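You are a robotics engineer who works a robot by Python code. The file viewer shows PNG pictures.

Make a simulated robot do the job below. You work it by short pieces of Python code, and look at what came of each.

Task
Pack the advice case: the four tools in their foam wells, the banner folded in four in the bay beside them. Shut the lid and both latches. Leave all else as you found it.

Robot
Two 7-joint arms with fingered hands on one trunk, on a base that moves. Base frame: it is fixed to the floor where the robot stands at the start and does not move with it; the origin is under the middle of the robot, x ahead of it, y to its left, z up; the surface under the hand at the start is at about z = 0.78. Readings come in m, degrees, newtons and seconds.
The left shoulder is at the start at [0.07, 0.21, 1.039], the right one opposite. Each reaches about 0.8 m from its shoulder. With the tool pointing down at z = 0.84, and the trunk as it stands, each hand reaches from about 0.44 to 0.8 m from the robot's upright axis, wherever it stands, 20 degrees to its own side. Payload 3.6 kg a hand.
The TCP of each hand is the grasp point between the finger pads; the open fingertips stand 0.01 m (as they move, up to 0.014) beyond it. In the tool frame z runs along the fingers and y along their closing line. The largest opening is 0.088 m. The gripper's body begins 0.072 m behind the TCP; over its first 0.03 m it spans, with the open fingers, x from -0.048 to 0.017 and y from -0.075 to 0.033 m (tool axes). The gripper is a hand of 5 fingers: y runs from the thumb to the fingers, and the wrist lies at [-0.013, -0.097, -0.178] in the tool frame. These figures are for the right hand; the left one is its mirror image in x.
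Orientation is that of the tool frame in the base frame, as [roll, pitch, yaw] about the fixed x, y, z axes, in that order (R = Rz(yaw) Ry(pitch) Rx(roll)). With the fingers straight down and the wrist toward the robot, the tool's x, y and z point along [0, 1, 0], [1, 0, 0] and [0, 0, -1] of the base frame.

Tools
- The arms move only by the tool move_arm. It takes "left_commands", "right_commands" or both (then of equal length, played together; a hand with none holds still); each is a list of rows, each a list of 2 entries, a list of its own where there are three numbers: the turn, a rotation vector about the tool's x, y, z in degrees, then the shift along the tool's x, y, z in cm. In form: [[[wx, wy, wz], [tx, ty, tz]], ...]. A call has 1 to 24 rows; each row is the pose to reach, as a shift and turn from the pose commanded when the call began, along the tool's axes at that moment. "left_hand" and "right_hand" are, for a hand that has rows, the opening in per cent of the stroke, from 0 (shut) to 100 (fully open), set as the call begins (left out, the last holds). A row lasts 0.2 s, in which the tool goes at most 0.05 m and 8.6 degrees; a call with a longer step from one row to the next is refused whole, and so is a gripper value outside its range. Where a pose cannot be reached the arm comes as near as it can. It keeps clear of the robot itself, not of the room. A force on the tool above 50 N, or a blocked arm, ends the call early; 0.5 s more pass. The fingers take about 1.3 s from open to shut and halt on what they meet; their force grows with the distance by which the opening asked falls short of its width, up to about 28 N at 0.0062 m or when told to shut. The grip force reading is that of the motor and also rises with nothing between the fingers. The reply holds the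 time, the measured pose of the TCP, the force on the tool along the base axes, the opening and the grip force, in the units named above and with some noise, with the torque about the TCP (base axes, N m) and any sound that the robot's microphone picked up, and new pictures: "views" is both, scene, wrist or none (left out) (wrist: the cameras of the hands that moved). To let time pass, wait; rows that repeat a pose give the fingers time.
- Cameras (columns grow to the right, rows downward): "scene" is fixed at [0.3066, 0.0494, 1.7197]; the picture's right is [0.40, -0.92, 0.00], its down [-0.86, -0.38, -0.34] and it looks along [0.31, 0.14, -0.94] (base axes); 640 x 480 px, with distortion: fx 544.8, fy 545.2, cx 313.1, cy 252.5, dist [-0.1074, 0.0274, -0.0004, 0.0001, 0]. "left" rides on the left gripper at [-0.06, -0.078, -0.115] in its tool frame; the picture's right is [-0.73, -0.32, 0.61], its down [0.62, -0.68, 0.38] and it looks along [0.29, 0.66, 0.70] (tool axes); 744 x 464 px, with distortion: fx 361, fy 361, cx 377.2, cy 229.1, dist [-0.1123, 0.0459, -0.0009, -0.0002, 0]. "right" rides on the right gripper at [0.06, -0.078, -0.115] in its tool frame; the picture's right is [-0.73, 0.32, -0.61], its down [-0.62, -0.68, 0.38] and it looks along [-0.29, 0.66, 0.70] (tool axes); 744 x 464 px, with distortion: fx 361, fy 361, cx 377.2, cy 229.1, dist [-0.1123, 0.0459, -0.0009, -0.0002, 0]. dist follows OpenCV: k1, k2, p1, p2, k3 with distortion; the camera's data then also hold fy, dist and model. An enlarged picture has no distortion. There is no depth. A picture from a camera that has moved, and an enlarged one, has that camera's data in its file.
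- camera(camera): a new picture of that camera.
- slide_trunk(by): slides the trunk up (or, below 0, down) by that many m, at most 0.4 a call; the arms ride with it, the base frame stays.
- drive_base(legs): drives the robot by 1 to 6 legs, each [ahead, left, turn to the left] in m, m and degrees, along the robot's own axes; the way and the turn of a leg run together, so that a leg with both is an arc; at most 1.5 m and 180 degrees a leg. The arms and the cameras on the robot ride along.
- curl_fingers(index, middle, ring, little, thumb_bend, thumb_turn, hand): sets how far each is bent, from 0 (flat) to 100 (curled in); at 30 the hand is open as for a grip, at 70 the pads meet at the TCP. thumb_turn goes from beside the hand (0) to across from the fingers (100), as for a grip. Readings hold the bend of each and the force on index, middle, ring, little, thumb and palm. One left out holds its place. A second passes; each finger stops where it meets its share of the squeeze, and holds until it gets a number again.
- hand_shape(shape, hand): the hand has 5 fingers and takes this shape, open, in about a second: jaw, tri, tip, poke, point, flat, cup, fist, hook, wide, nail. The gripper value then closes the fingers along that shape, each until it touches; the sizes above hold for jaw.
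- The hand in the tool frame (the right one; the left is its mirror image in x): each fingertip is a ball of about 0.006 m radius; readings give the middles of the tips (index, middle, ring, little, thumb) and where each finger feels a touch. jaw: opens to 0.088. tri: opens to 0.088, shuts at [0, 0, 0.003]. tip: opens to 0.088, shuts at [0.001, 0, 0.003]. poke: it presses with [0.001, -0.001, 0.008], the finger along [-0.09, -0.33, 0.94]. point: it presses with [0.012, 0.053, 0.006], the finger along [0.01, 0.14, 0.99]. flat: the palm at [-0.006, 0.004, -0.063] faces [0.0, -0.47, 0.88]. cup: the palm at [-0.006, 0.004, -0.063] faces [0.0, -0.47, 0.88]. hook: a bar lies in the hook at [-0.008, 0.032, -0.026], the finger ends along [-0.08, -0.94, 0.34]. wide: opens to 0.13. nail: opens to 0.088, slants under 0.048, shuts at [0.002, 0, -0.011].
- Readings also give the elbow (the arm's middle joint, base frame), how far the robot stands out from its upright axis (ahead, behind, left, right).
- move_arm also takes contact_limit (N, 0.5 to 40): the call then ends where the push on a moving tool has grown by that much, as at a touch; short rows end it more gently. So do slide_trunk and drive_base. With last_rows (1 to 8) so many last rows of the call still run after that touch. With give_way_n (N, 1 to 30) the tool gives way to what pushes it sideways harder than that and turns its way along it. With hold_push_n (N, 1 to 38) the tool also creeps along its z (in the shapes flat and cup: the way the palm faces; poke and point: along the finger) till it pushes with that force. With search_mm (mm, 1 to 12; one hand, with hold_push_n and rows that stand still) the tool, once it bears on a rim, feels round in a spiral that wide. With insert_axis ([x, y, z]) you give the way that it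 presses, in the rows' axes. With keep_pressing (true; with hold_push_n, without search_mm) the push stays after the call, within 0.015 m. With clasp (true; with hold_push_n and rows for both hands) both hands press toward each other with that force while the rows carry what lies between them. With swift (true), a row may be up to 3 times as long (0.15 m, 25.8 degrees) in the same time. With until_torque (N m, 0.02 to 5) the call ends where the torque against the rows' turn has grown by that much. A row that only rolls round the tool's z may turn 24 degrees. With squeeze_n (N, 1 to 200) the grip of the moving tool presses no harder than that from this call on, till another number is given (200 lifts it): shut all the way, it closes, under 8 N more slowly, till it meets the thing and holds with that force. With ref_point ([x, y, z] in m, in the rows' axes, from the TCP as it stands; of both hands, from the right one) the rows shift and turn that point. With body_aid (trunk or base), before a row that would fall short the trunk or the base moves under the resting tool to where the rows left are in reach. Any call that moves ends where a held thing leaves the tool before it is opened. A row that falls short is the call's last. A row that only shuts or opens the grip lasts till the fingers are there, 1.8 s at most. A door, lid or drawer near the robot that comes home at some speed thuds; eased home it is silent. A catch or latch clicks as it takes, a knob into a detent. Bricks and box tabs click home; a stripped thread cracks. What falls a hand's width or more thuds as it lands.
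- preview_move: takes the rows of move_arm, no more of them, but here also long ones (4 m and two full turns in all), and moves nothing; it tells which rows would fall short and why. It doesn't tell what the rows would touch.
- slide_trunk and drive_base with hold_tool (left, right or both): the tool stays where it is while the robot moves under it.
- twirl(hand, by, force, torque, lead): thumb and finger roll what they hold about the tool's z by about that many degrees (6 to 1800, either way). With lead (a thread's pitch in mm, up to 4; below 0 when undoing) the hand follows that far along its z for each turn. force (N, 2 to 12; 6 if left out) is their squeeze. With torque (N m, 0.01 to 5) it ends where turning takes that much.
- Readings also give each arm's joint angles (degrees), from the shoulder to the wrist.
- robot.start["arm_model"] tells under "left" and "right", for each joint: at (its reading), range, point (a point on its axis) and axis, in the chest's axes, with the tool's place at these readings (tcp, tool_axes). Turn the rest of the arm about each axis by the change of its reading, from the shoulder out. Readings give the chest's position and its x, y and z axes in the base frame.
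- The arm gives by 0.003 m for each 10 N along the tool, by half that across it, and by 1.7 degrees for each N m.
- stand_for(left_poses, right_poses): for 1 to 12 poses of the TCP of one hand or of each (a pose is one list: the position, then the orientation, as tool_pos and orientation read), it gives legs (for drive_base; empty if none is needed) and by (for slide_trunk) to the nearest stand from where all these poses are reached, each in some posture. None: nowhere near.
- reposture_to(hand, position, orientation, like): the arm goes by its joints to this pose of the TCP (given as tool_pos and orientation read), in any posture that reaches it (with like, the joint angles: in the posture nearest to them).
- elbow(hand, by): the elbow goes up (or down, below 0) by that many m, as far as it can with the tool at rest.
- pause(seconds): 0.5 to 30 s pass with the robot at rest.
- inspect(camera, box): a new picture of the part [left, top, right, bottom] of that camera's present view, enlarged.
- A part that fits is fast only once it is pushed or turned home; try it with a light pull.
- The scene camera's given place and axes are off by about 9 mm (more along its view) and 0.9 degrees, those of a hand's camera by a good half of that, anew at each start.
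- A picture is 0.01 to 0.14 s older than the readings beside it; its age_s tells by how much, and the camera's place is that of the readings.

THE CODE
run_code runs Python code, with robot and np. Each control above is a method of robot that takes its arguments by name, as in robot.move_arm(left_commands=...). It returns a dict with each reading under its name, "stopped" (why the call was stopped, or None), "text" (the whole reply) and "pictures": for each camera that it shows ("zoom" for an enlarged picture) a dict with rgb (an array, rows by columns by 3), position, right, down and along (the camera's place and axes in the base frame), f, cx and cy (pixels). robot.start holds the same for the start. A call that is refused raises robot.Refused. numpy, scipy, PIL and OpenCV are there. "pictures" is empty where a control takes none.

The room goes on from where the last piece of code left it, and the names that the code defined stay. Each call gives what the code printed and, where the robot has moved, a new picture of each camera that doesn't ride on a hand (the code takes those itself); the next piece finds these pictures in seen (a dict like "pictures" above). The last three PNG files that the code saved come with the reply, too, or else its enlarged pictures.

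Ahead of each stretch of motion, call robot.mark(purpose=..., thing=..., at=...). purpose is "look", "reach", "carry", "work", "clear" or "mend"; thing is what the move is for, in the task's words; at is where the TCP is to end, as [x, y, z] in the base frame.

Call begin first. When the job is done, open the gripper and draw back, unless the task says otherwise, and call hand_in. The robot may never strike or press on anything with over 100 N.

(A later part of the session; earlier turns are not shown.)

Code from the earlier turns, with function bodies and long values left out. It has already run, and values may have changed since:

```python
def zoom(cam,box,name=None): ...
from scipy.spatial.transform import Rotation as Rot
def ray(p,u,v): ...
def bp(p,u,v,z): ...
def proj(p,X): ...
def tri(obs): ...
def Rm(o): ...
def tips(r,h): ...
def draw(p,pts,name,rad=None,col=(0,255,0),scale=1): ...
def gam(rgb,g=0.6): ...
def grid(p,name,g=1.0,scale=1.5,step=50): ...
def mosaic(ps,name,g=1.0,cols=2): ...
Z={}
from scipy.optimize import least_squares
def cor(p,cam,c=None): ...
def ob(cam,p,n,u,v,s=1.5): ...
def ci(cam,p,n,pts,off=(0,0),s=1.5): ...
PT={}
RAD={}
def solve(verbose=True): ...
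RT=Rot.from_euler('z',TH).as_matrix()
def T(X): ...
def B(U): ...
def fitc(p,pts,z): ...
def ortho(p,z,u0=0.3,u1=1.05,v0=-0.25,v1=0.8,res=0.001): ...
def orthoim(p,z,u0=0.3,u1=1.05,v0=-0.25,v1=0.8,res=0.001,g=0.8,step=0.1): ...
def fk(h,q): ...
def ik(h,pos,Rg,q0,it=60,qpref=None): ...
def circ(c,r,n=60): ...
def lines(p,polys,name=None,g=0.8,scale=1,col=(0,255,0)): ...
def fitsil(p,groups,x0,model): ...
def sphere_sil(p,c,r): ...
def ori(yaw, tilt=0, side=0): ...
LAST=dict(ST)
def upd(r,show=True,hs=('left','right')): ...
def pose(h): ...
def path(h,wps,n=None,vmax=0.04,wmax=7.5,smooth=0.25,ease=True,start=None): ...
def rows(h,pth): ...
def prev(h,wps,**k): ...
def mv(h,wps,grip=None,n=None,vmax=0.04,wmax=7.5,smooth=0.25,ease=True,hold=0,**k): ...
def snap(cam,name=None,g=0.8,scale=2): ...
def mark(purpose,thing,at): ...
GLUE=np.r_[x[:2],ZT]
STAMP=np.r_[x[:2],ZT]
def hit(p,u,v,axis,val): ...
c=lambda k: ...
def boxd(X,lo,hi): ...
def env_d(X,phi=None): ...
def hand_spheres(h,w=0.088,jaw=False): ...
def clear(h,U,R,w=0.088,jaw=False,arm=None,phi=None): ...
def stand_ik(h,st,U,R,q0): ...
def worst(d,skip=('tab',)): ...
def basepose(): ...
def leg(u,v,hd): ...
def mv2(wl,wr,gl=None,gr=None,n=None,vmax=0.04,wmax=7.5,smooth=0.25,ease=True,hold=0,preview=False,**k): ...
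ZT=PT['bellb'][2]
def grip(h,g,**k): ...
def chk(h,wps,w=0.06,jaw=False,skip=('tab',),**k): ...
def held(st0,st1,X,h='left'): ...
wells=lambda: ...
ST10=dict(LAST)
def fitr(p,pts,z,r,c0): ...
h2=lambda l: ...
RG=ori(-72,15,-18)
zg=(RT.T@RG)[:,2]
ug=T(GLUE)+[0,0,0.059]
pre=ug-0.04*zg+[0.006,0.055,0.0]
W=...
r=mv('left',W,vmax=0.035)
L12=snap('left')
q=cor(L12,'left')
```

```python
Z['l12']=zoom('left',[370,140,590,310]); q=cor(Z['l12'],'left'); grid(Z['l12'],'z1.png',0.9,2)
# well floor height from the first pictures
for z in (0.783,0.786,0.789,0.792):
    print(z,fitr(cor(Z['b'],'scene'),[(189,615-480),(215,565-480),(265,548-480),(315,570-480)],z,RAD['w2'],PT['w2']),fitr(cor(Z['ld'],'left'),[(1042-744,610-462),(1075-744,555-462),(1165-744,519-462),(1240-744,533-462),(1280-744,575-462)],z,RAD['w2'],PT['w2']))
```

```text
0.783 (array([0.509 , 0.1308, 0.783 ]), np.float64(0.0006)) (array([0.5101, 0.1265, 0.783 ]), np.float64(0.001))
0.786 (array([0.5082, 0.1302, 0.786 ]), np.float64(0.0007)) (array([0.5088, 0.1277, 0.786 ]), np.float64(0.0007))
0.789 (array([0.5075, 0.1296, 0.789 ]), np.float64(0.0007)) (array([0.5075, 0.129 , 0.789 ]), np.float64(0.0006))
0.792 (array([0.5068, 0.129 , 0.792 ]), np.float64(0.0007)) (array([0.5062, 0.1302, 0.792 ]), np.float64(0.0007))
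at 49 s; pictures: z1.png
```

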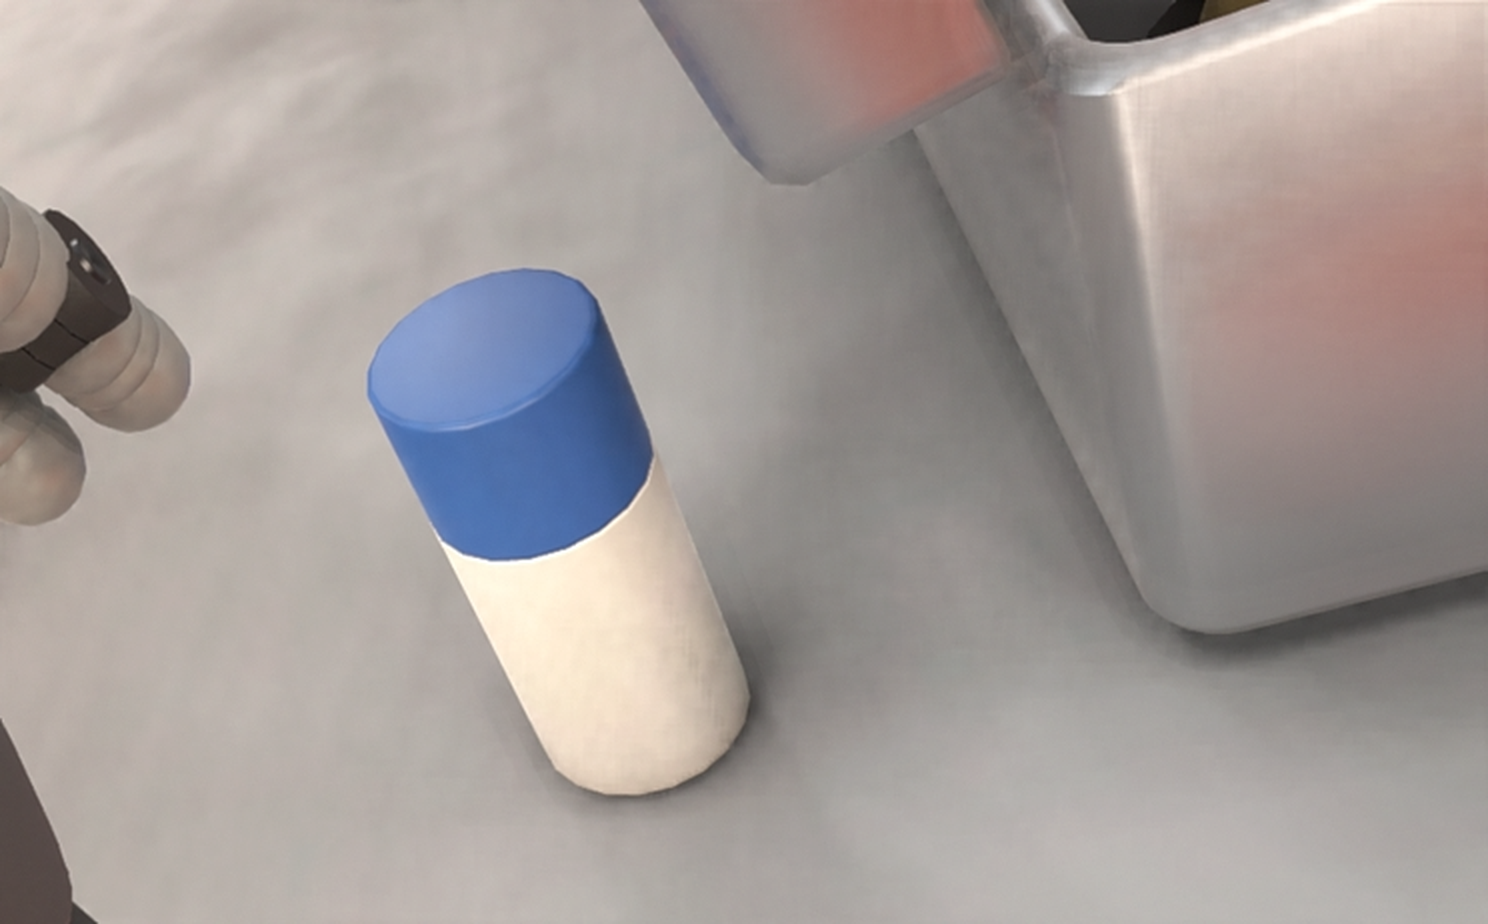

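```python
x,e=fitsil(q,[h2([(556,770),(590,791),(635,796),(690,780),(730,748),(750,700)]),h2([(367,385),(380,345),(420,305),(480,275),(530,268),(575,278),(595,300)])],[*GLUE[:2],0.014,0.067],lambda x:[(np.r_[x[:2],ZT],x[2]),(np.r_[x[:2],ZT+x[3]],x[2])]); print(T(np.r_[x[:2],0]),x,e)
GLUE=np.r_[x[:2],ZT]; GR,GH=x[2:]
q2=cor(L12,'left')
print('lid back edge',hit(q2,745/2,0,1,0.186),hit(q2,860/2,180/2,1,0.186),hit(q2,965/2,335/2,1,0.186),'front edge',hit(q2,900/2,0,1,0.188),hit(q2,1075/2,290/2,1,0.188))
print('case corner',hit(q,1215/2,633/2,2,ZT),hit(q,1480/2,573/2,2,ZT), 'ban',hit(q2,1278/2,705/2,2,0.781))
```

```text
[0.7664 0.1711 0.    ] [0.6862 0.3818 0.0142 0.067 ] 0.19231957484452944
lid back edge [0.7521 0.186  0.9613] [0.7438 0.186  0.9173] [0.7326 0.186  0.8684] front edge [0.7238 0.188  0.9488] [0.704  0.188  0.8717]
case corner [0.6971 0.1818 0.7794] [0.6687 0.1827 0.7794] ban [0.6868 0.2553 0.781 ]
at 49 s; pictures: none, as the robot has not moved
```

```python
ug=T(GLUE)+[0,0,0.056]
W=[(ug-0.036*zg+[0,0.004,0],RG),(ug,RG)]
chk('left',W,0.054,vmax=0.015,smooth=0.15)
r=mv('left',W,grip=60,vmax=0.015,smooth=0.15,contact_limit=5); print(T(r['left_elbow']))
L13=snap('left','z1.png')
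```

```text
8 rows; min clearance ('lid', (0.015, 13))
every row is in reach
t 53.7 stopped None
  left T [0.7653 0.171  0.8354] y [ 0.3  -0.92  0.26] z [-0.22 -0.33 -0.92] F [ 0.1 -0.9  0.2] w 0.052 ff [0.0, 0.0, 0.0, 0.0, 0.0, 0.0] q [35.8, 58.0, -19.3, 79.3, 95.7, -61.0, -22.4]
   ["left joints allow a turn about the tool's z of: [30.0, -140.0]"]
[0.5876 0.5319 0.9154]
at 54 s; pictures: scene, z1.png
```

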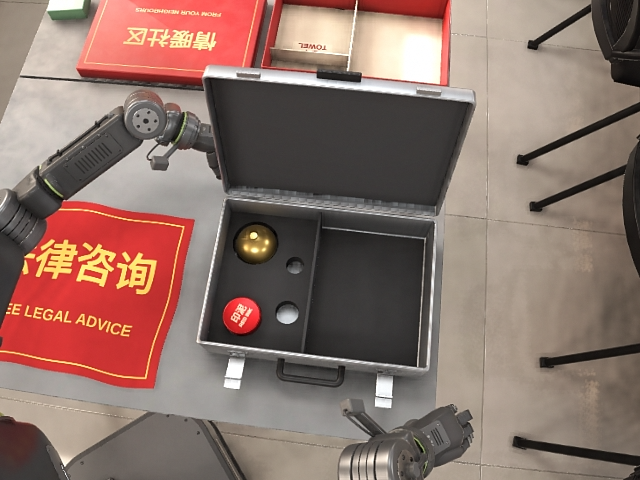

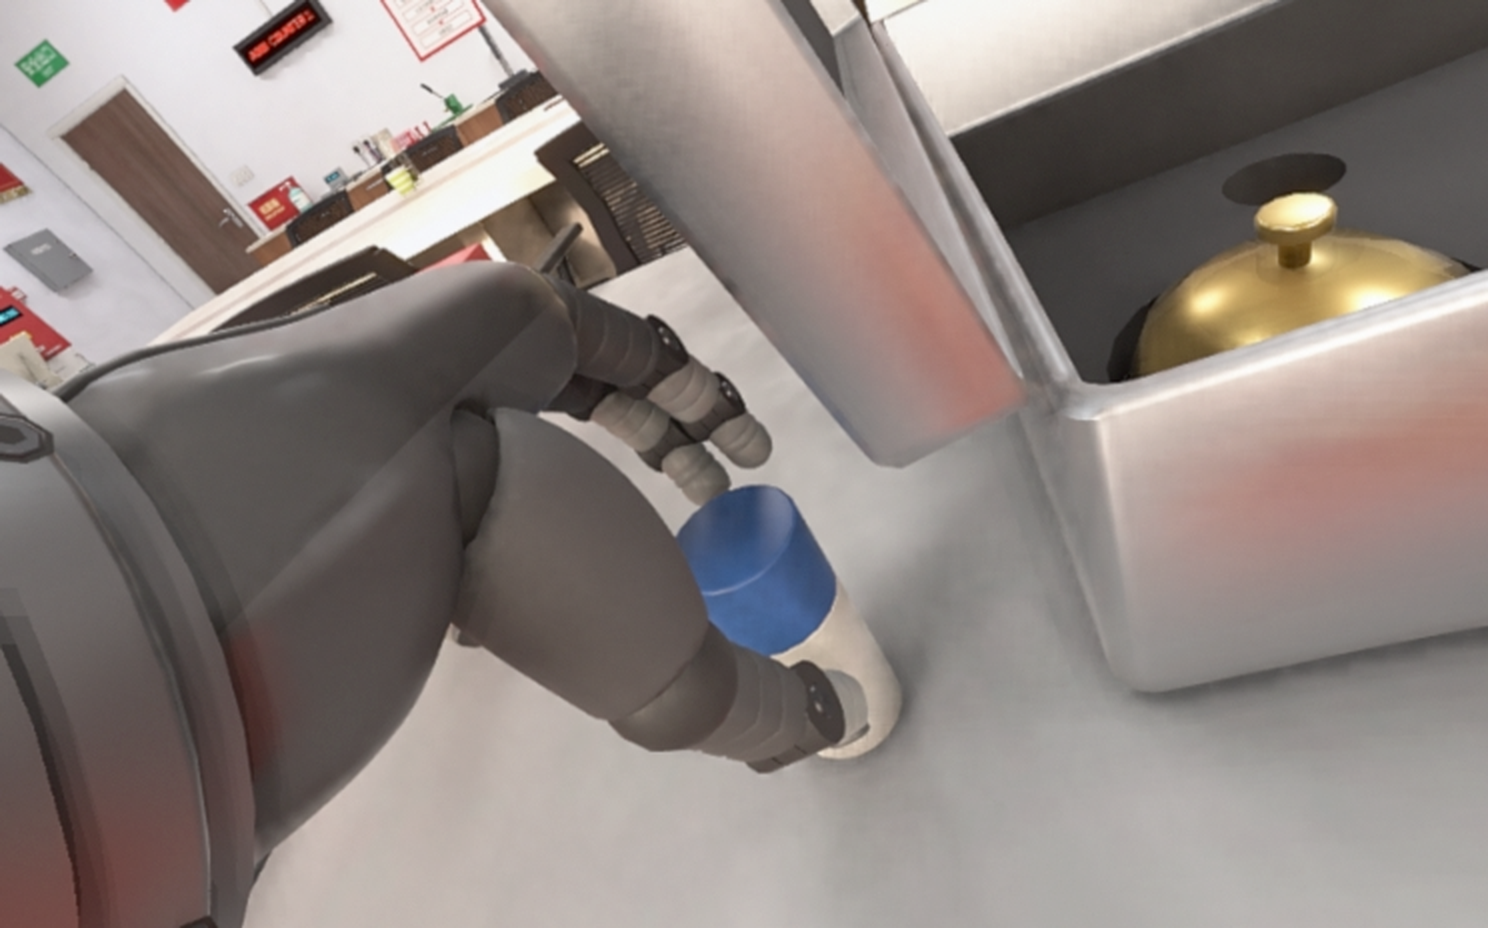

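```python
q=cor(L13,'left')
x,e=fitsil(q,[h2([(822,757),(850,757),(880,744),(901,712),(901,690)]),h2([(678,535),(700,507),(735,489),(765,485),(790,497)])],[*GLUE[:2],0.014,0.067],lambda x:[(np.r_[x[:2],ZT],GR),(np.r_[x[:2],ZT+GH],GR)]); print(T(np.r_[x[:2],0]),e)
GLUE=np.r_[x[:2],ZT]
ug=T(GLUE)+[0.0007,0.001,0.056]
r=mv('left',[(ug,RG)],grip=0,n=1,hold=6,squeeze_n=9); print(r['left_touch'],r['left_fingertips'])
L14=snap('left'); ST14=dict(LAST); Z['l14']=zoom('left',[300,210,520,400])
lines(cor(Z['l14'],'left'),[circ(GLUE,GR),circ(GLUE+[0,0,GH],GR)],'z1.png',scale=2)
```

```text
[0.7667 0.1717 0.    ] 0.4916234118929486
t 55.7 stopped None
  left T [0.767  0.1721 0.8358] y [ 0.3  -0.92  0.26] z [-0.22 -0.33 -0.92] F [0.8 1.2 0.9] w 0.0227 ff [4.3, 4.3, 0.0, 0.0, 8.1, 0.0] q [35.8, 58.1, -19.1, 78.8, 96.0, -61.3, -22.9]
   ['left_mean force: [0.11, 0.01, 0.05]', 'left_touch: [[-0.0063, 0.0133, 0.0014], [0.0056, 0.0125, 0.0022], -, -, [-0.0002, -0.0162, 0.0025]]', 'right_mean force: [0.23, -0.15, -0.22]', "left joints allow a turn about the tool's z of: [30.0, -140.0]"]
[[-0.0063, 0.0133, 0.0014], [0.0056, 0.0125, 0.0022], None, None, [-0.0002, -0.0162, 0.0025]] [[-0.0073, 0.0161, 0.0029], [0.0073, 0.0165, 0.0024], [0.0209, -0.0056, -0.0501], [0.0299, -0.0068, -0.0549], [0.0001, -0.0208, 0.0021]]
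at 56 s; pictures: scene, z1.png
```

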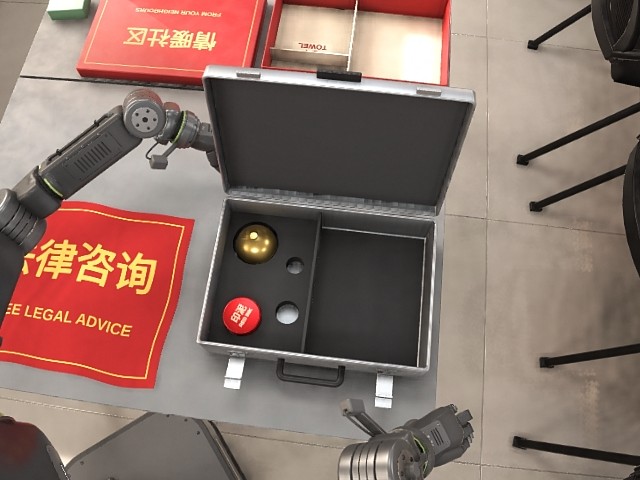

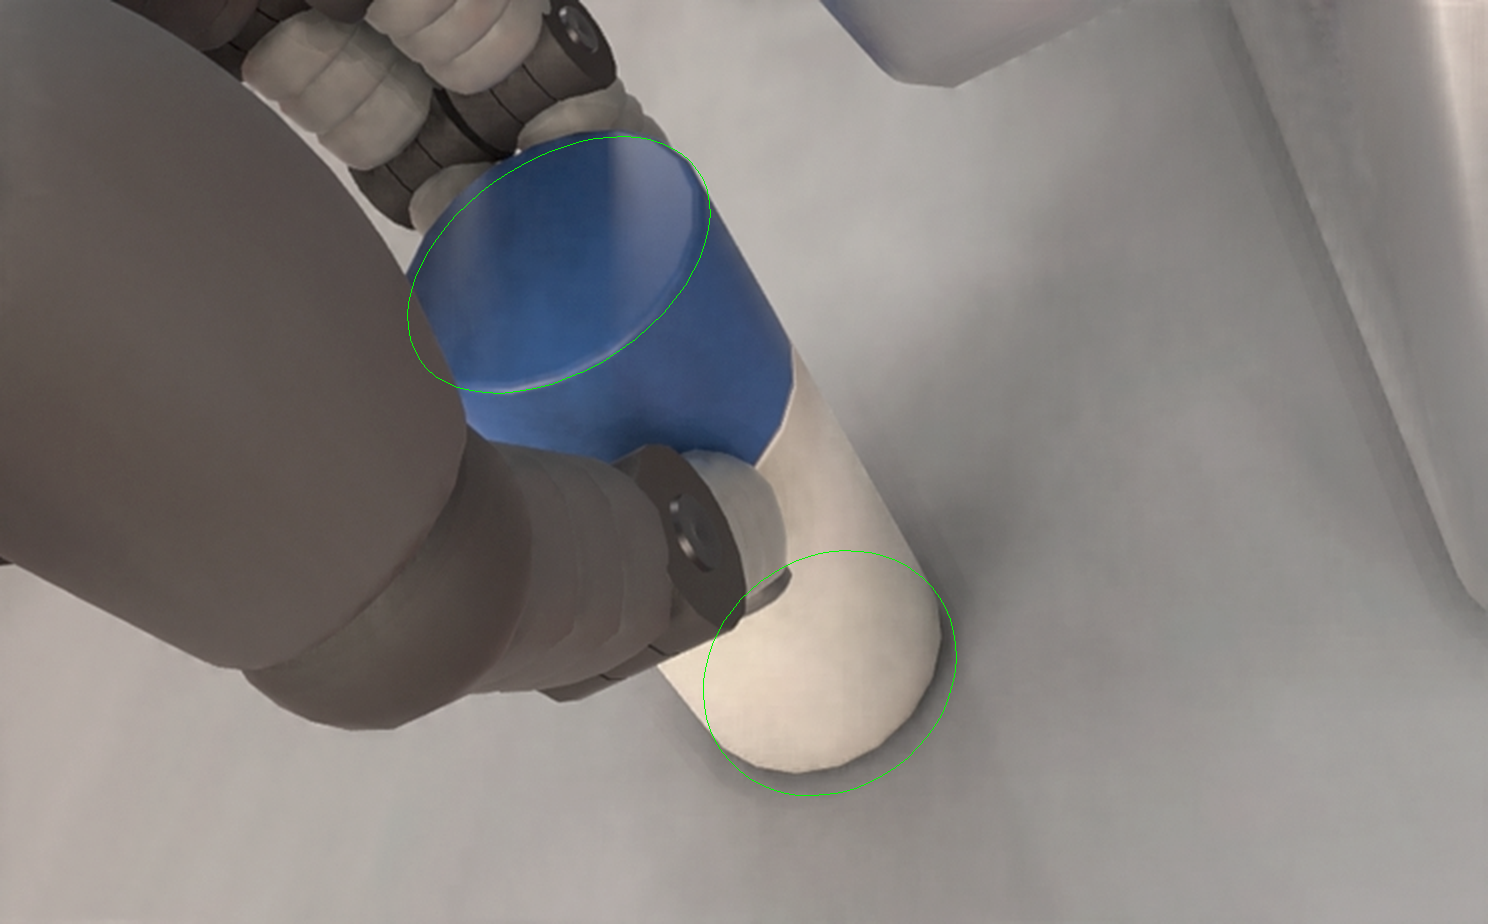

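```python
w3=T(PT['w3']); RW=ori(-45,15,-18)
W=[([0.775,0.195,0.862],RG),([0.775,0.27,0.91],RG),([0.68,0.31,0.945],ori(-62,15,-18)),([0.595,0.18,0.945],ori(-50,15,-18)),([w3[0]-0.002,w3[1]+0.004,0.935],RW),([w3[0],w3[1],0.885],RW)]
chk('left',W,0.03,vmax=0.03,smooth=0.2)
for z in (0.87,0.846): print(clear('left',[w3[0],w3[1],z],RW,0.04))
```

```text
20 rows; min clearance ('lid', (0.019, 12))
every row is in reach
{'lid': (0.056, 18), 'wl': (0.074, 23), 'wr': (0.201, 0), 'wf': (0.112, 26), 'wb': (0.06, 22), 'div': (0.021, 0), 'tab': (0.076, 8), 'gift': (0.339, 18)}
{'lid': (0.051, 18), 'wl': (0.051, 23), 'wr': (0.2, 0), 'wf': (0.091, 26), 'wb': (0.048, 22), 'div': (0.002, 0), 'tab': (0.052, 8), 'gift': (0.336, 18)}
at 56 s; pictures: scene
```

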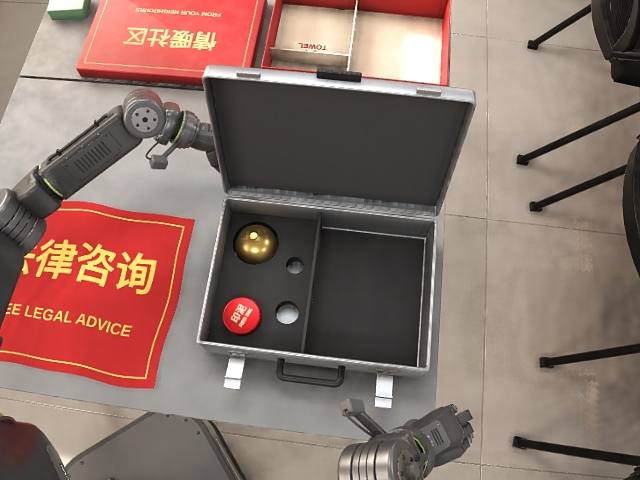

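```python
RW=ori(-36,15,-18)
W=[([0.775,0.195,0.862],RG),([0.775,0.27,0.91],RG),([0.68,0.31,0.945],ori(-60,15,-18)),([0.595,0.18,0.945],ori(-45,15,-18)),([w3[0]-0.002,w3[1]+0.004,0.935],RW),([w3[0],w3[1],0.885],RW)]
chk('left',W,0.03,vmax=0.03,smooth=0.2); print(clear('left',[w3[0],w3[1],0.846],RW,0.04))
mark('carry','glue stick',[w3[0],w3[1],0.846])
r=mv('left',W,vmax=0.03,smooth=0.2); print(T(r['left_elbow']),r['left_touch'])
L15=snap('left'); ST15=dict(LAST)
Z['l15']=zoom('left',[320,220,540,410]); lines(cor(Z['l15'],'left'),wells(),'z1.png',g=0.7,scale=2)
Z['s15']=zoom('scene',[250,220,330,280]); lines(cor(Z['s15'],'scene'),wells(),'z2.png',g=0.6,scale=2)
```

```text
20 rows; min clearance ('lid', (0.019, 12))
every row is in reach
{'lid': (0.053, 6), 'wl': (0.053, 23), 'wr': (0.203, 0), 'wf': (0.087, 26), 'wb': (0.048, 6), 'div': (0.004, 0), 'tab': (0.052, 8), 'gift': (0.341, 6)}
t 60.7 stopped None
  left T [0.6105 0.0549 0.8855] y [ 0.78 -0.57  0.26] z [ 0.02 -0.39 -0.92] F [-0.  -0.4 -0.8] w 0.0218 ff [4.0, 4.6, 0.0, 0.0, 7.9, 0.0] q [-53.1, 133.8, 40.9, 119.3, 36.6, -46.6, 119.3]
   ['left_touch: [[-0.0057, 0.0125, 0.0018], [0.0056, 0.0121, 0.0033], -, -, [0.001, -0.016, 0.0031]]', "left joints allow a turn about the tool's z of: [150.0, -60.0]"]
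[0.5958 0.4434 1.1536] [[-0.0057, 0.0125, 0.0018], [0.0056, 0.0121, 0.0033], None, None, [0.001, -0.016, 0.0031]]
at 61 s; pictures: scene, z1.png, z2.png
```

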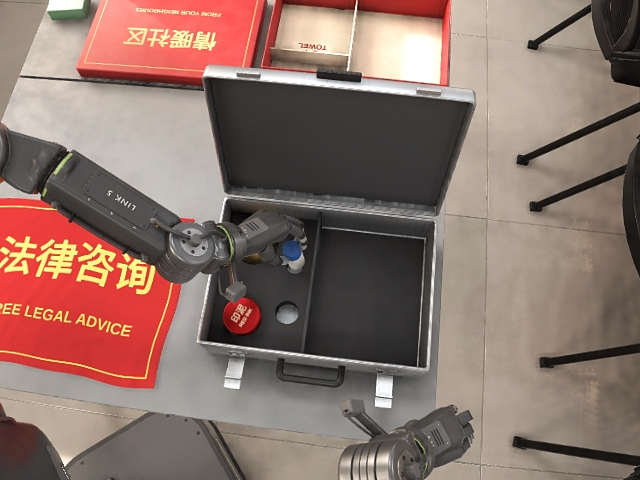

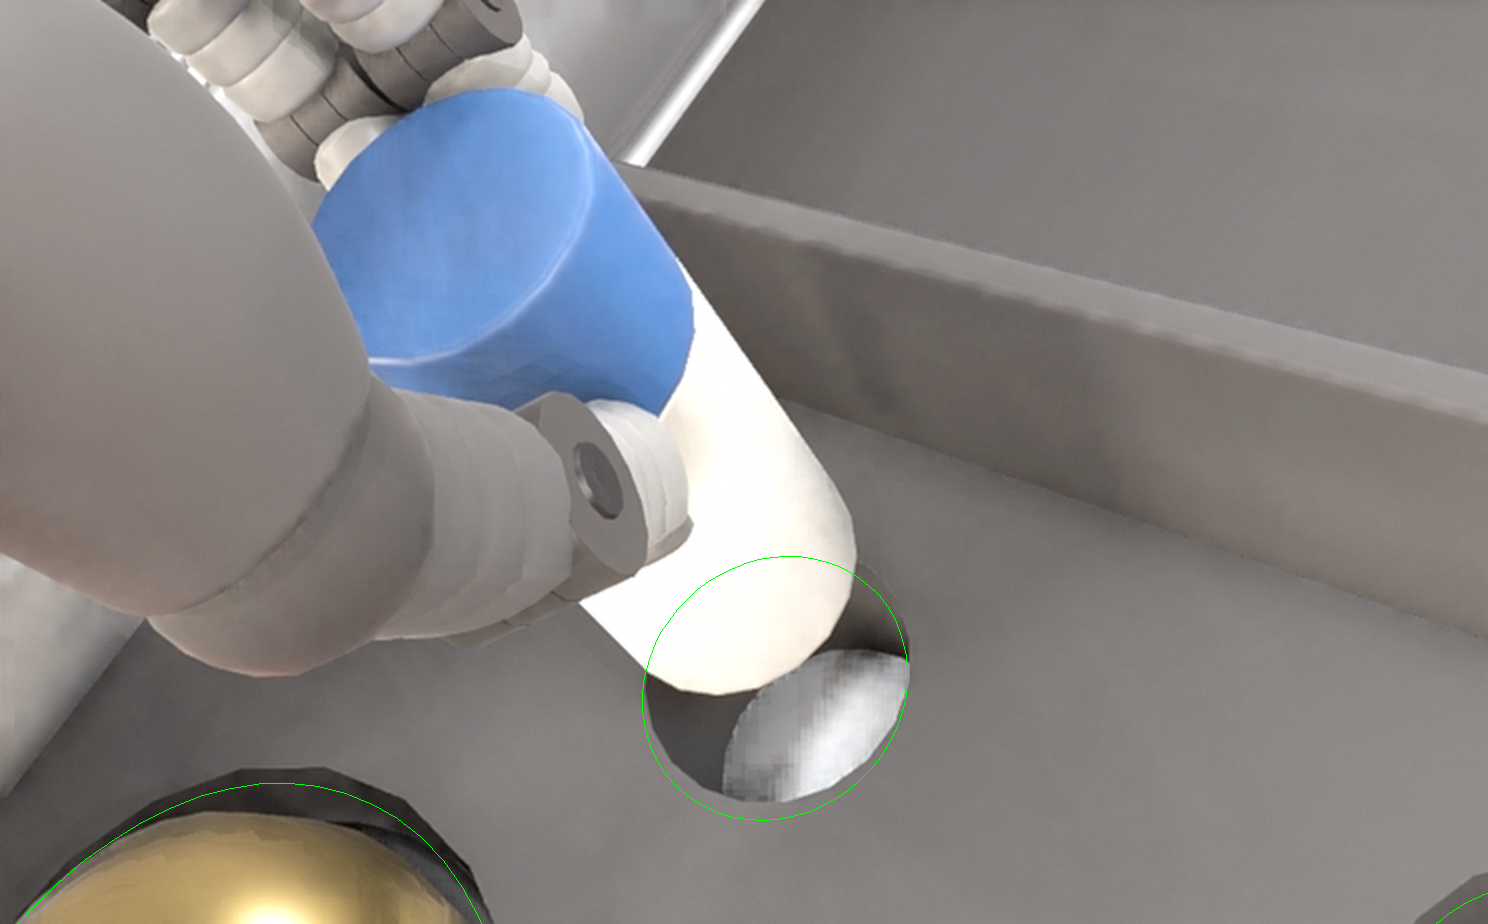

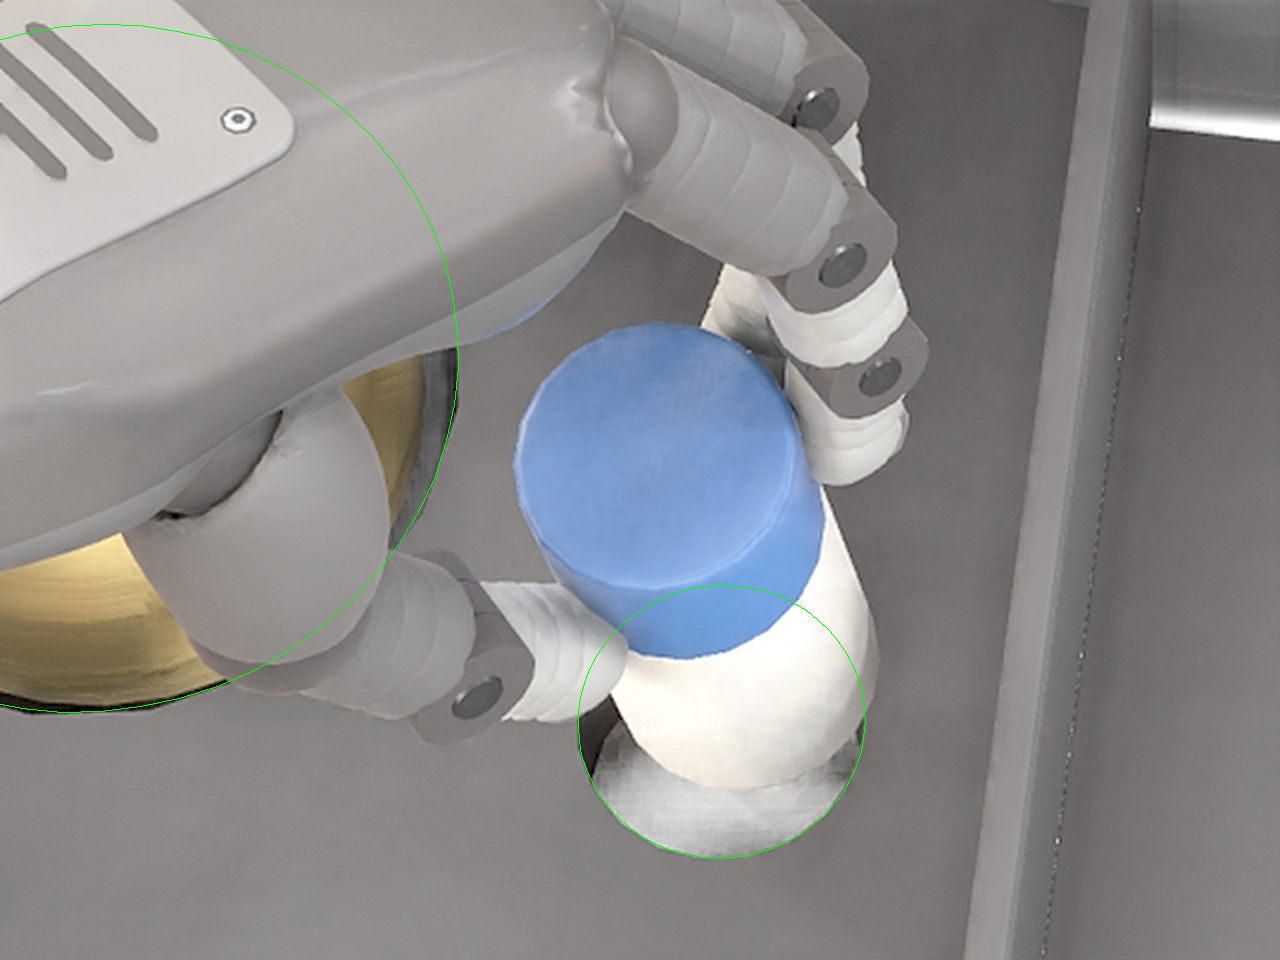

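```python
def fitaxis(obs,c0,H,rads):
    # obs: (p, height along axis index, pts); rads: list of (h,r)
    def res(x):
        a=np.r_[x[3:5],1]; a/=np.linalg.norm(a); r=[]
        for p,k,pts in obs:
            h,rad=rads[k]; c=x[:3]+a*h
            for u,v in pts:
                o,d=ray(p,u,v); Y=o+d*((c-o)@a)/(d@a); r.append((np.linalg.norm(Y-c)-rad)*1000)
        return r
    s=least_squares(res,np.r_[c0,0,0],x_scale=[0.001]*3+[0.01]*2); a=np.r_[s.x[3:5],1]; a/=np.linalg.norm(a)
    return T(s.x[:3]),T(a),np.abs(s.fun).max()
ql=cor(Z['l15'],'left'); qs_=cor(Z['s15'],'scene')
wl=fitr(ql,h2([(646,690),(660,745),(700,785),(760,802),(820,792),(875,755),(908,690),(908,635),(880,580)]),PT['w3'][2],RAD['w3'],PT['w3']); print(wl,w3)
ql['position']=ql['position']+B(w3-wl[0])
bot,ax,e=fitaxis([(ql,0,h2([(650,675),(680,690),(725,695),(780,678),(830,635),(855,570),(852,520)])),(ql,1,h2([(312,225),(345,170),(400,118),(460,92),(520,90),(570,112)])),
 (qs_,0,h2([(635,735),(680,775),(745,789),(810,768),(862,715),(878,660)])),(qs_,1,h2([(514,465),(535,390),(590,342),(660,322),(730,338),(780,385)]))],PT['w3']+[0,0,0.015],0.067,[(0.0005,GR),(GH-0.0005,GR)])
print(bot,ax,e,'bottom-well',bot-w3,'bottom-TCP',bot-T(LAST['left_tool_pos']))
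```

```text
(array([0.6118, 0.0524, 0.8141]), np.float64(0.0002)) [0.6114 0.0541 0.8141]
[0.6127 0.051  0.8299] [-0.0095  0.0855  0.9963] 0.41688030352826644 bottom-well [ 0.0013 -0.003   0.0158] bottom-TCP [ 0.0022 -0.0038 -0.0556]
at 61 s; pictures: none, as the robot has not moved
```

```python
def align(h,bot,ax,target):
    p,R=pose(h); U=T(p); a=np.cross(ax,[0,0,1]); Rc=Rot.from_rotvec(a/np.linalg.norm(a)*np.arccos(ax[2])).as_matrix()
    return np.array(target)+Rc@(U-bot), RT@Rc@RT.T@R
U1,R1=align('left',bot,ax,[w3[0],w3[1],0.820]); U2=U1+[0,0,0.787-0.820]; print(U1,U2,clear('left',U2+[0,0,0.002],R1,0.03))
r=mv('left',[(U1,R1),(U1-[0,0,0.003],R1),(U2,R1)],vmax=0.005,wmax=2,smooth=0,contact_limit=3); print(r['left_touch'],r['left_torque'])
L16=snap('left','z1.png',0.7)
```

```text
[0.6097 0.0531 0.8757] [0.6097 0.0531 0.8427] {'lid': (0.056, 6), 'wl': (0.064, 23), 'wr': (0.201, 2), 'wf': (0.09, 26), 'wb': (0.05, 6), 'div': (0.005, 0), 'tab': (0.053, 8), 'gift': (0.343, 18)}
t 63.7 stopped stopped in row 11 (left hand): the force on the tool changed by as much as was asked; the commanded pose now lies on the row's line, as far along as the tool got
  left T [0.6106 0.0537 0.8441] y [ 0.78 -0.59  0.2 ] z [ 0.   -0.31 -0.95] F [0.8 1.  0.9] w 0.0217 ff [4.2, 4.8, 0.1, 0.0, 8.2, 0.0] q [-57.6, 137.4, 39.9, 116.0, 37.3, -46.1, 119.0]
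   ['left_touch: [[-0.006, 0.0122, 0.0028], [0.0055, 0.0126, 0.0037], -, -, [-0.0002, -0.0164, 0.0027]]', "left joints allow a turn about the tool's z of: [120.0, -50.0]", "stopped in row 11 (left hand): the force on the tool changed by as much as was asked; the commanded pose now lies on the row's line, as far along as the tool got"]
[[-0.006, 0.0122, 0.0028], [0.0055, 0.0126, 0.0037], None, None, [-0.0002, -0.0164, 0.0027]] [0.0, -0.01, 0.0]
at 64 s; pictures: scene, z1.png
```

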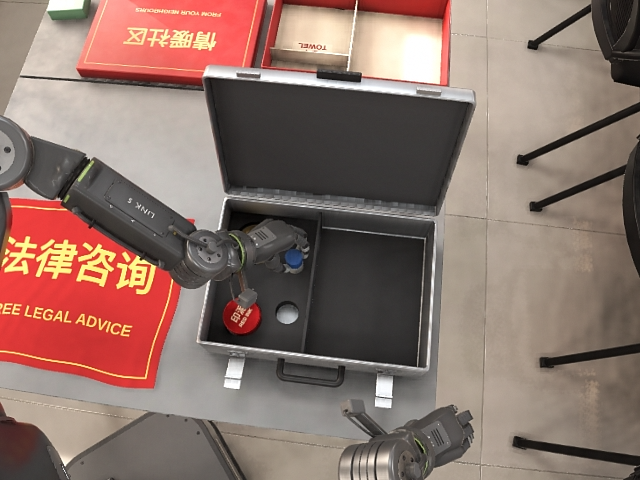

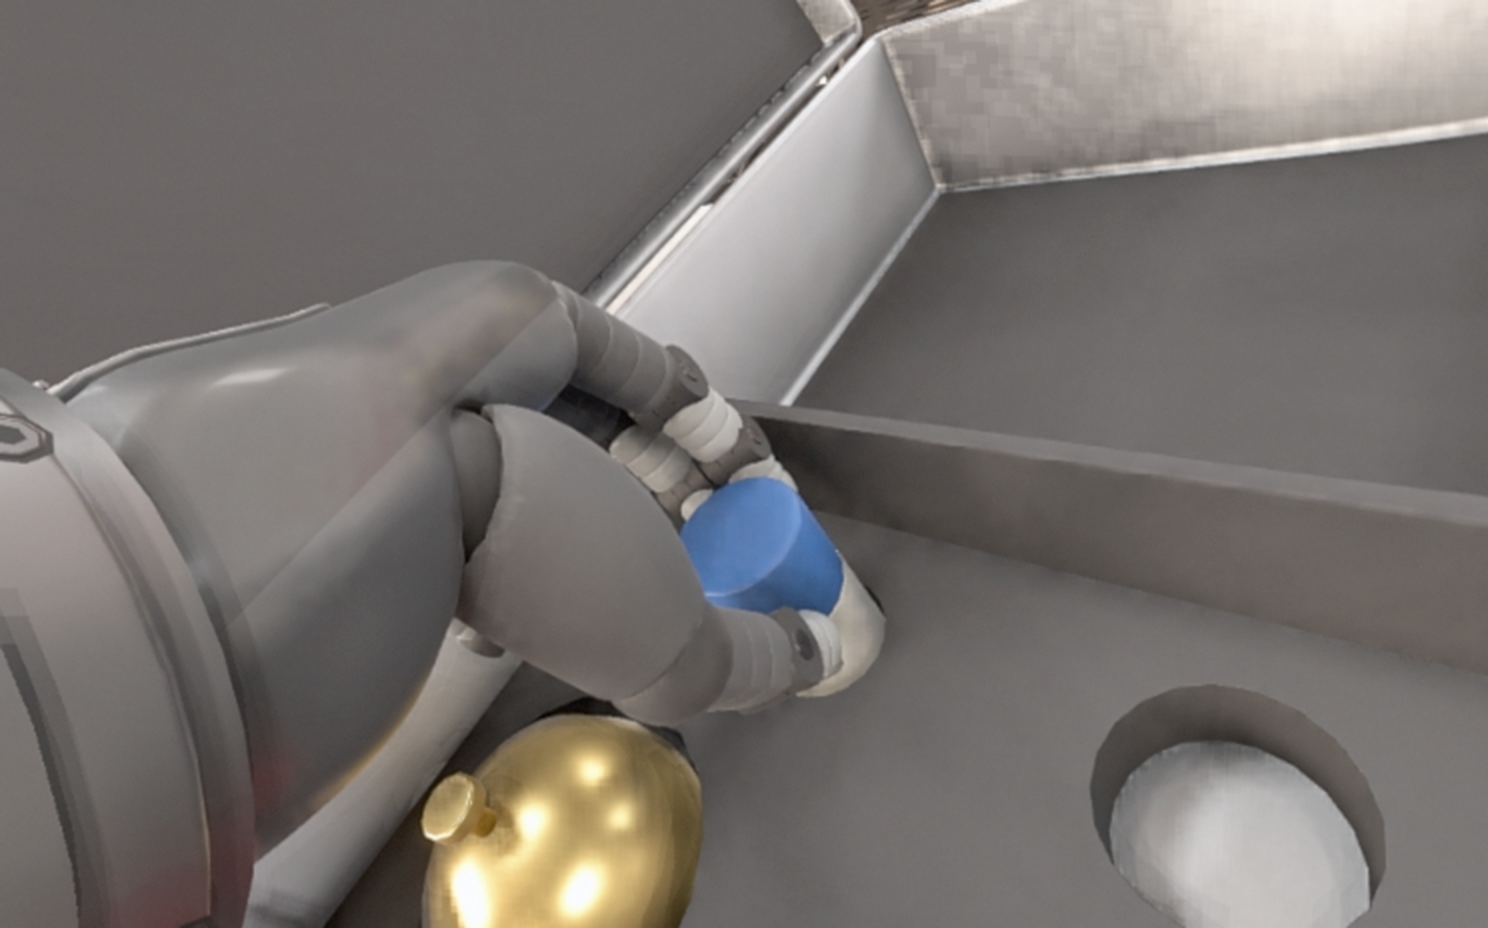

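```python
mark('clear','glue stick',[0.605,0.06,0.90])
r=grip('left',44)
def curstand():
    c=T(LAST['chest position']); return (c[0]-0.0015,c[1],basepose()[1],c[2])
us=T(STAMP)+[-0.002,-0.003,0.055]
for yw in (-45,-55,-65):
    for tl,sd in ((10,0),(15,0),(20,0),(25,0),(15,10),(20,10)):
        q_,e,arm=stand_ik('left',curstand(),us,ori(yw,tl,sd),[50,45,-25,40,80,-40,-40])
        print(yw,tl,sd,round(e,3),q_.round(0),np.linalg.norm(arm[0]-arm[2]).round(3),worst(clear('left',us,ori(yw,tl,sd),0.05,arm=arm)))
```

```text
t 65.5 stopped None
  left T [0.6105 0.0538 0.8439] y [ 0.78 -0.59  0.2 ] z [ 0.   -0.31 -0.95] F [ 0.   0.5 -0.4] w 0.0379 ff [0.0, 0.0, 0.0, 0.0, 0.0, 0.0] q [-57.7, 137.4, 39.9, 116.0, 37.2, -46.1, 119.1]
   ['left_mean force: [0.19, 0.1, 0.35]', 'right_mean force: [0.07, 0.05, -0.08]', "left joints allow a turn about the tool's z of: [120.0, -50.0]"]
   tips [[-0.0071, 0.0252, 0.0045], [0.0071, 0.026, 0.004], [0.0212, -0.0046, -0.0462], [0.0309, -0.0069, -0.0528], [-0.0003, -0.0257, 0.0032]] gf 0.1
-45 10 0 0.0 [ 74.  32. -40.  28.  54. -49.  -9.] 0.594 ('lid', (0.001, 29))
-45 15 0 0.0 [ 67.  36. -39.  40.  52. -46.  -3.] 0.582 ('lid', (0.006, 29))
-45 20 0 0.0 [ 63.  38. -37.  47.  50. -41.   0.] 0.572 ('lid', (0.003, 25))
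-45 25 0 0.0 [ 58.  40. -35.  51.  48. -36.   3.] 0.564 ('lid', (0.002, 25))
-45 15 10 0.0 [ 66.  36. -42.  45.  38. -47.   6.] 0.574 ('lid', (-0.02, 29))
-45 20 10 0.0 [ 62.  38. -39.  52.  34. -44.  11.] 0.564 ('lid', (-0.02, 25))
-55 10 0 0.003 [ 81.  27. -38.   9.  67. -48. -37.] 0.601 ('lid', (0.011, 30))
-55 15 0 0.0 [ 72.  33. -36.  28.  66. -47. -28.] 0.594 ('lid', (0.022, 26))
-55 20 0 0.0 [ 65.  37. -34.  37.  67. -43. -25.] 0.585 ('lid', (0.02, 26))
-55 25 0 0.0 [ 61.  39. -32.  43.  68. -38. -25.] 0.578 ('lid', (0.019, 26))
-55 15 10 0.0 [ 67.  37. -41.  42.  52. -45. -13.] 0.58 ('lid', (0.001, 29))
-55 20 10 0.0 [ 63.  39. -39.  48.  51. -40. -10.] 0.571 ('lid', (-0.001, 25))
-65 10 0 0.021 [ 77.  31. -40.  18.  75. -54. -43.] 0.6 ('lid', (0.024, 29))
-65 15 0 0.012 [ 75.  32. -38.  19.  79. -50. -47.] 0.599 ('lid', (0.033, 26))
-65 20 0 0.002 [ 77.  30. -28.  11.  80. -48. -58.] 0.601 ('lid', (0.033, 26))
-65 25 0 0.0 [ 68.  34. -26.  25.  82. -46. -55.] 0.597 ('lid', (0.032, 26))
-65 15 10 0.0 [ 70.  35. -37.  32.  66. -46. -37.] 0.591 ('lid', (0.02, 29))
-65 20 10 0.0 [ 65.  38. -35.  40.  68. -42. -35.] 0.583 ('lid', (0.019, 26))
at 66 s; pictures: scene
```

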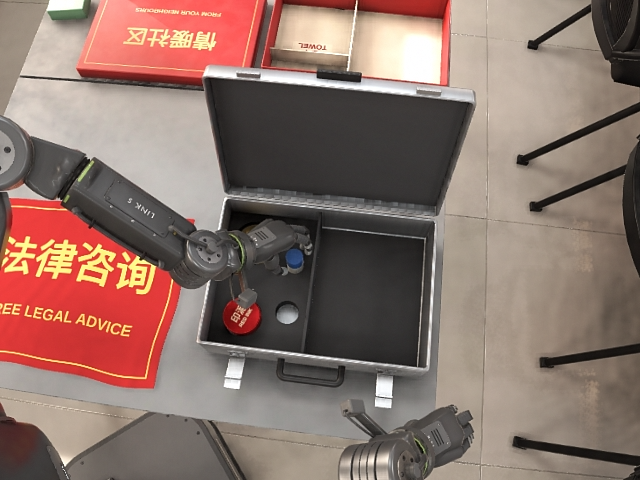

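```python
RS=ori(-57,19,0); zs=(RT.T@RS)[:,2]
pre=us+[0.0,0.055,0.04]
W=[([0.606,0.062,0.895],None),([0.60,0.19,0.93],ori(-42,15,-8)),([0.71,0.33,0.925],ori(-48,17,-4)),([0.89,0.28,0.90],ori(-55,19,0)),(pre,RS)]
chk('left',W,0.04,vmax=0.035)
print(robot.preview_move(left_commands=rows('left',path('left',W+[(us+[-0.003,0.006,0.03],RS),(us,RS)],n=24)))['text'])
```

```text
21 rows; min clearance ('div', (0.014, 0))
every row is in reach
every row is in reach
left fingertips at the last pose, as now bent (base frame): [[0.867, 0.322, 0.84], [0.877, 0.332, 0.84], [0.851, 0.372, 0.878], [0.855, 0.382, 0.883], [0.835, 0.359, 0.824]]
at 66 s; pictures: scene
```

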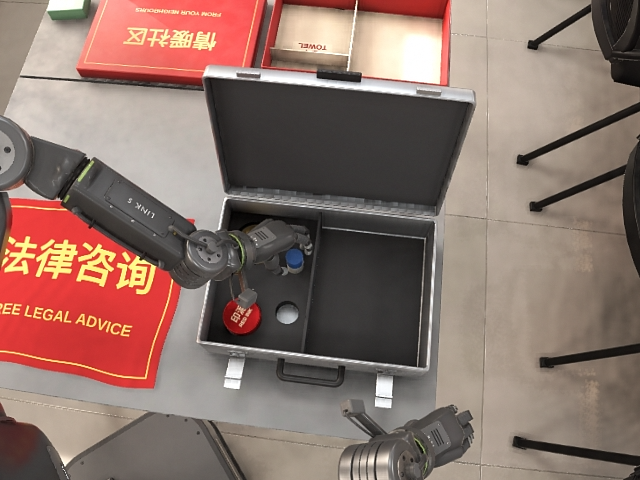

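```python
mark('reach','stamp',us)
r=mv('left',W,vmax=0.035); print(T(r['left_elbow']))
L17=snap('left'); ST17=dict(LAST); q=cor(L17,'left')
lines(q,[circ(STAMP,0.0186),circ(STAMP+[0,0,0.067],0.012)],'z1.png',scale=2)
Z['l17']=zoom('left',[360,170,580,340]); grid(Z['l17'],'z2.png',0.9,2)
```

```text
t 70.4 stopped None
  left T [0.9161 0.1431 0.8748] y [ 0.52 -0.79  0.32] z [ 0.18 -0.27 -0.95] F [ 0.  -0.3 -0.6] w 0.0379 ff [0.1, 0.1, 0.1, 0.1, 0.1, 0.1] q [59.9, 45.2, -24.1, 52.4, 64.5, -54.2, -22.8]
   ["left joints allow a turn about the tool's z of: [20.0, -80.0]"]
[0.6044 0.436  0.9467]
at 70 s; pictures: scene, z1.png, z2.png
```

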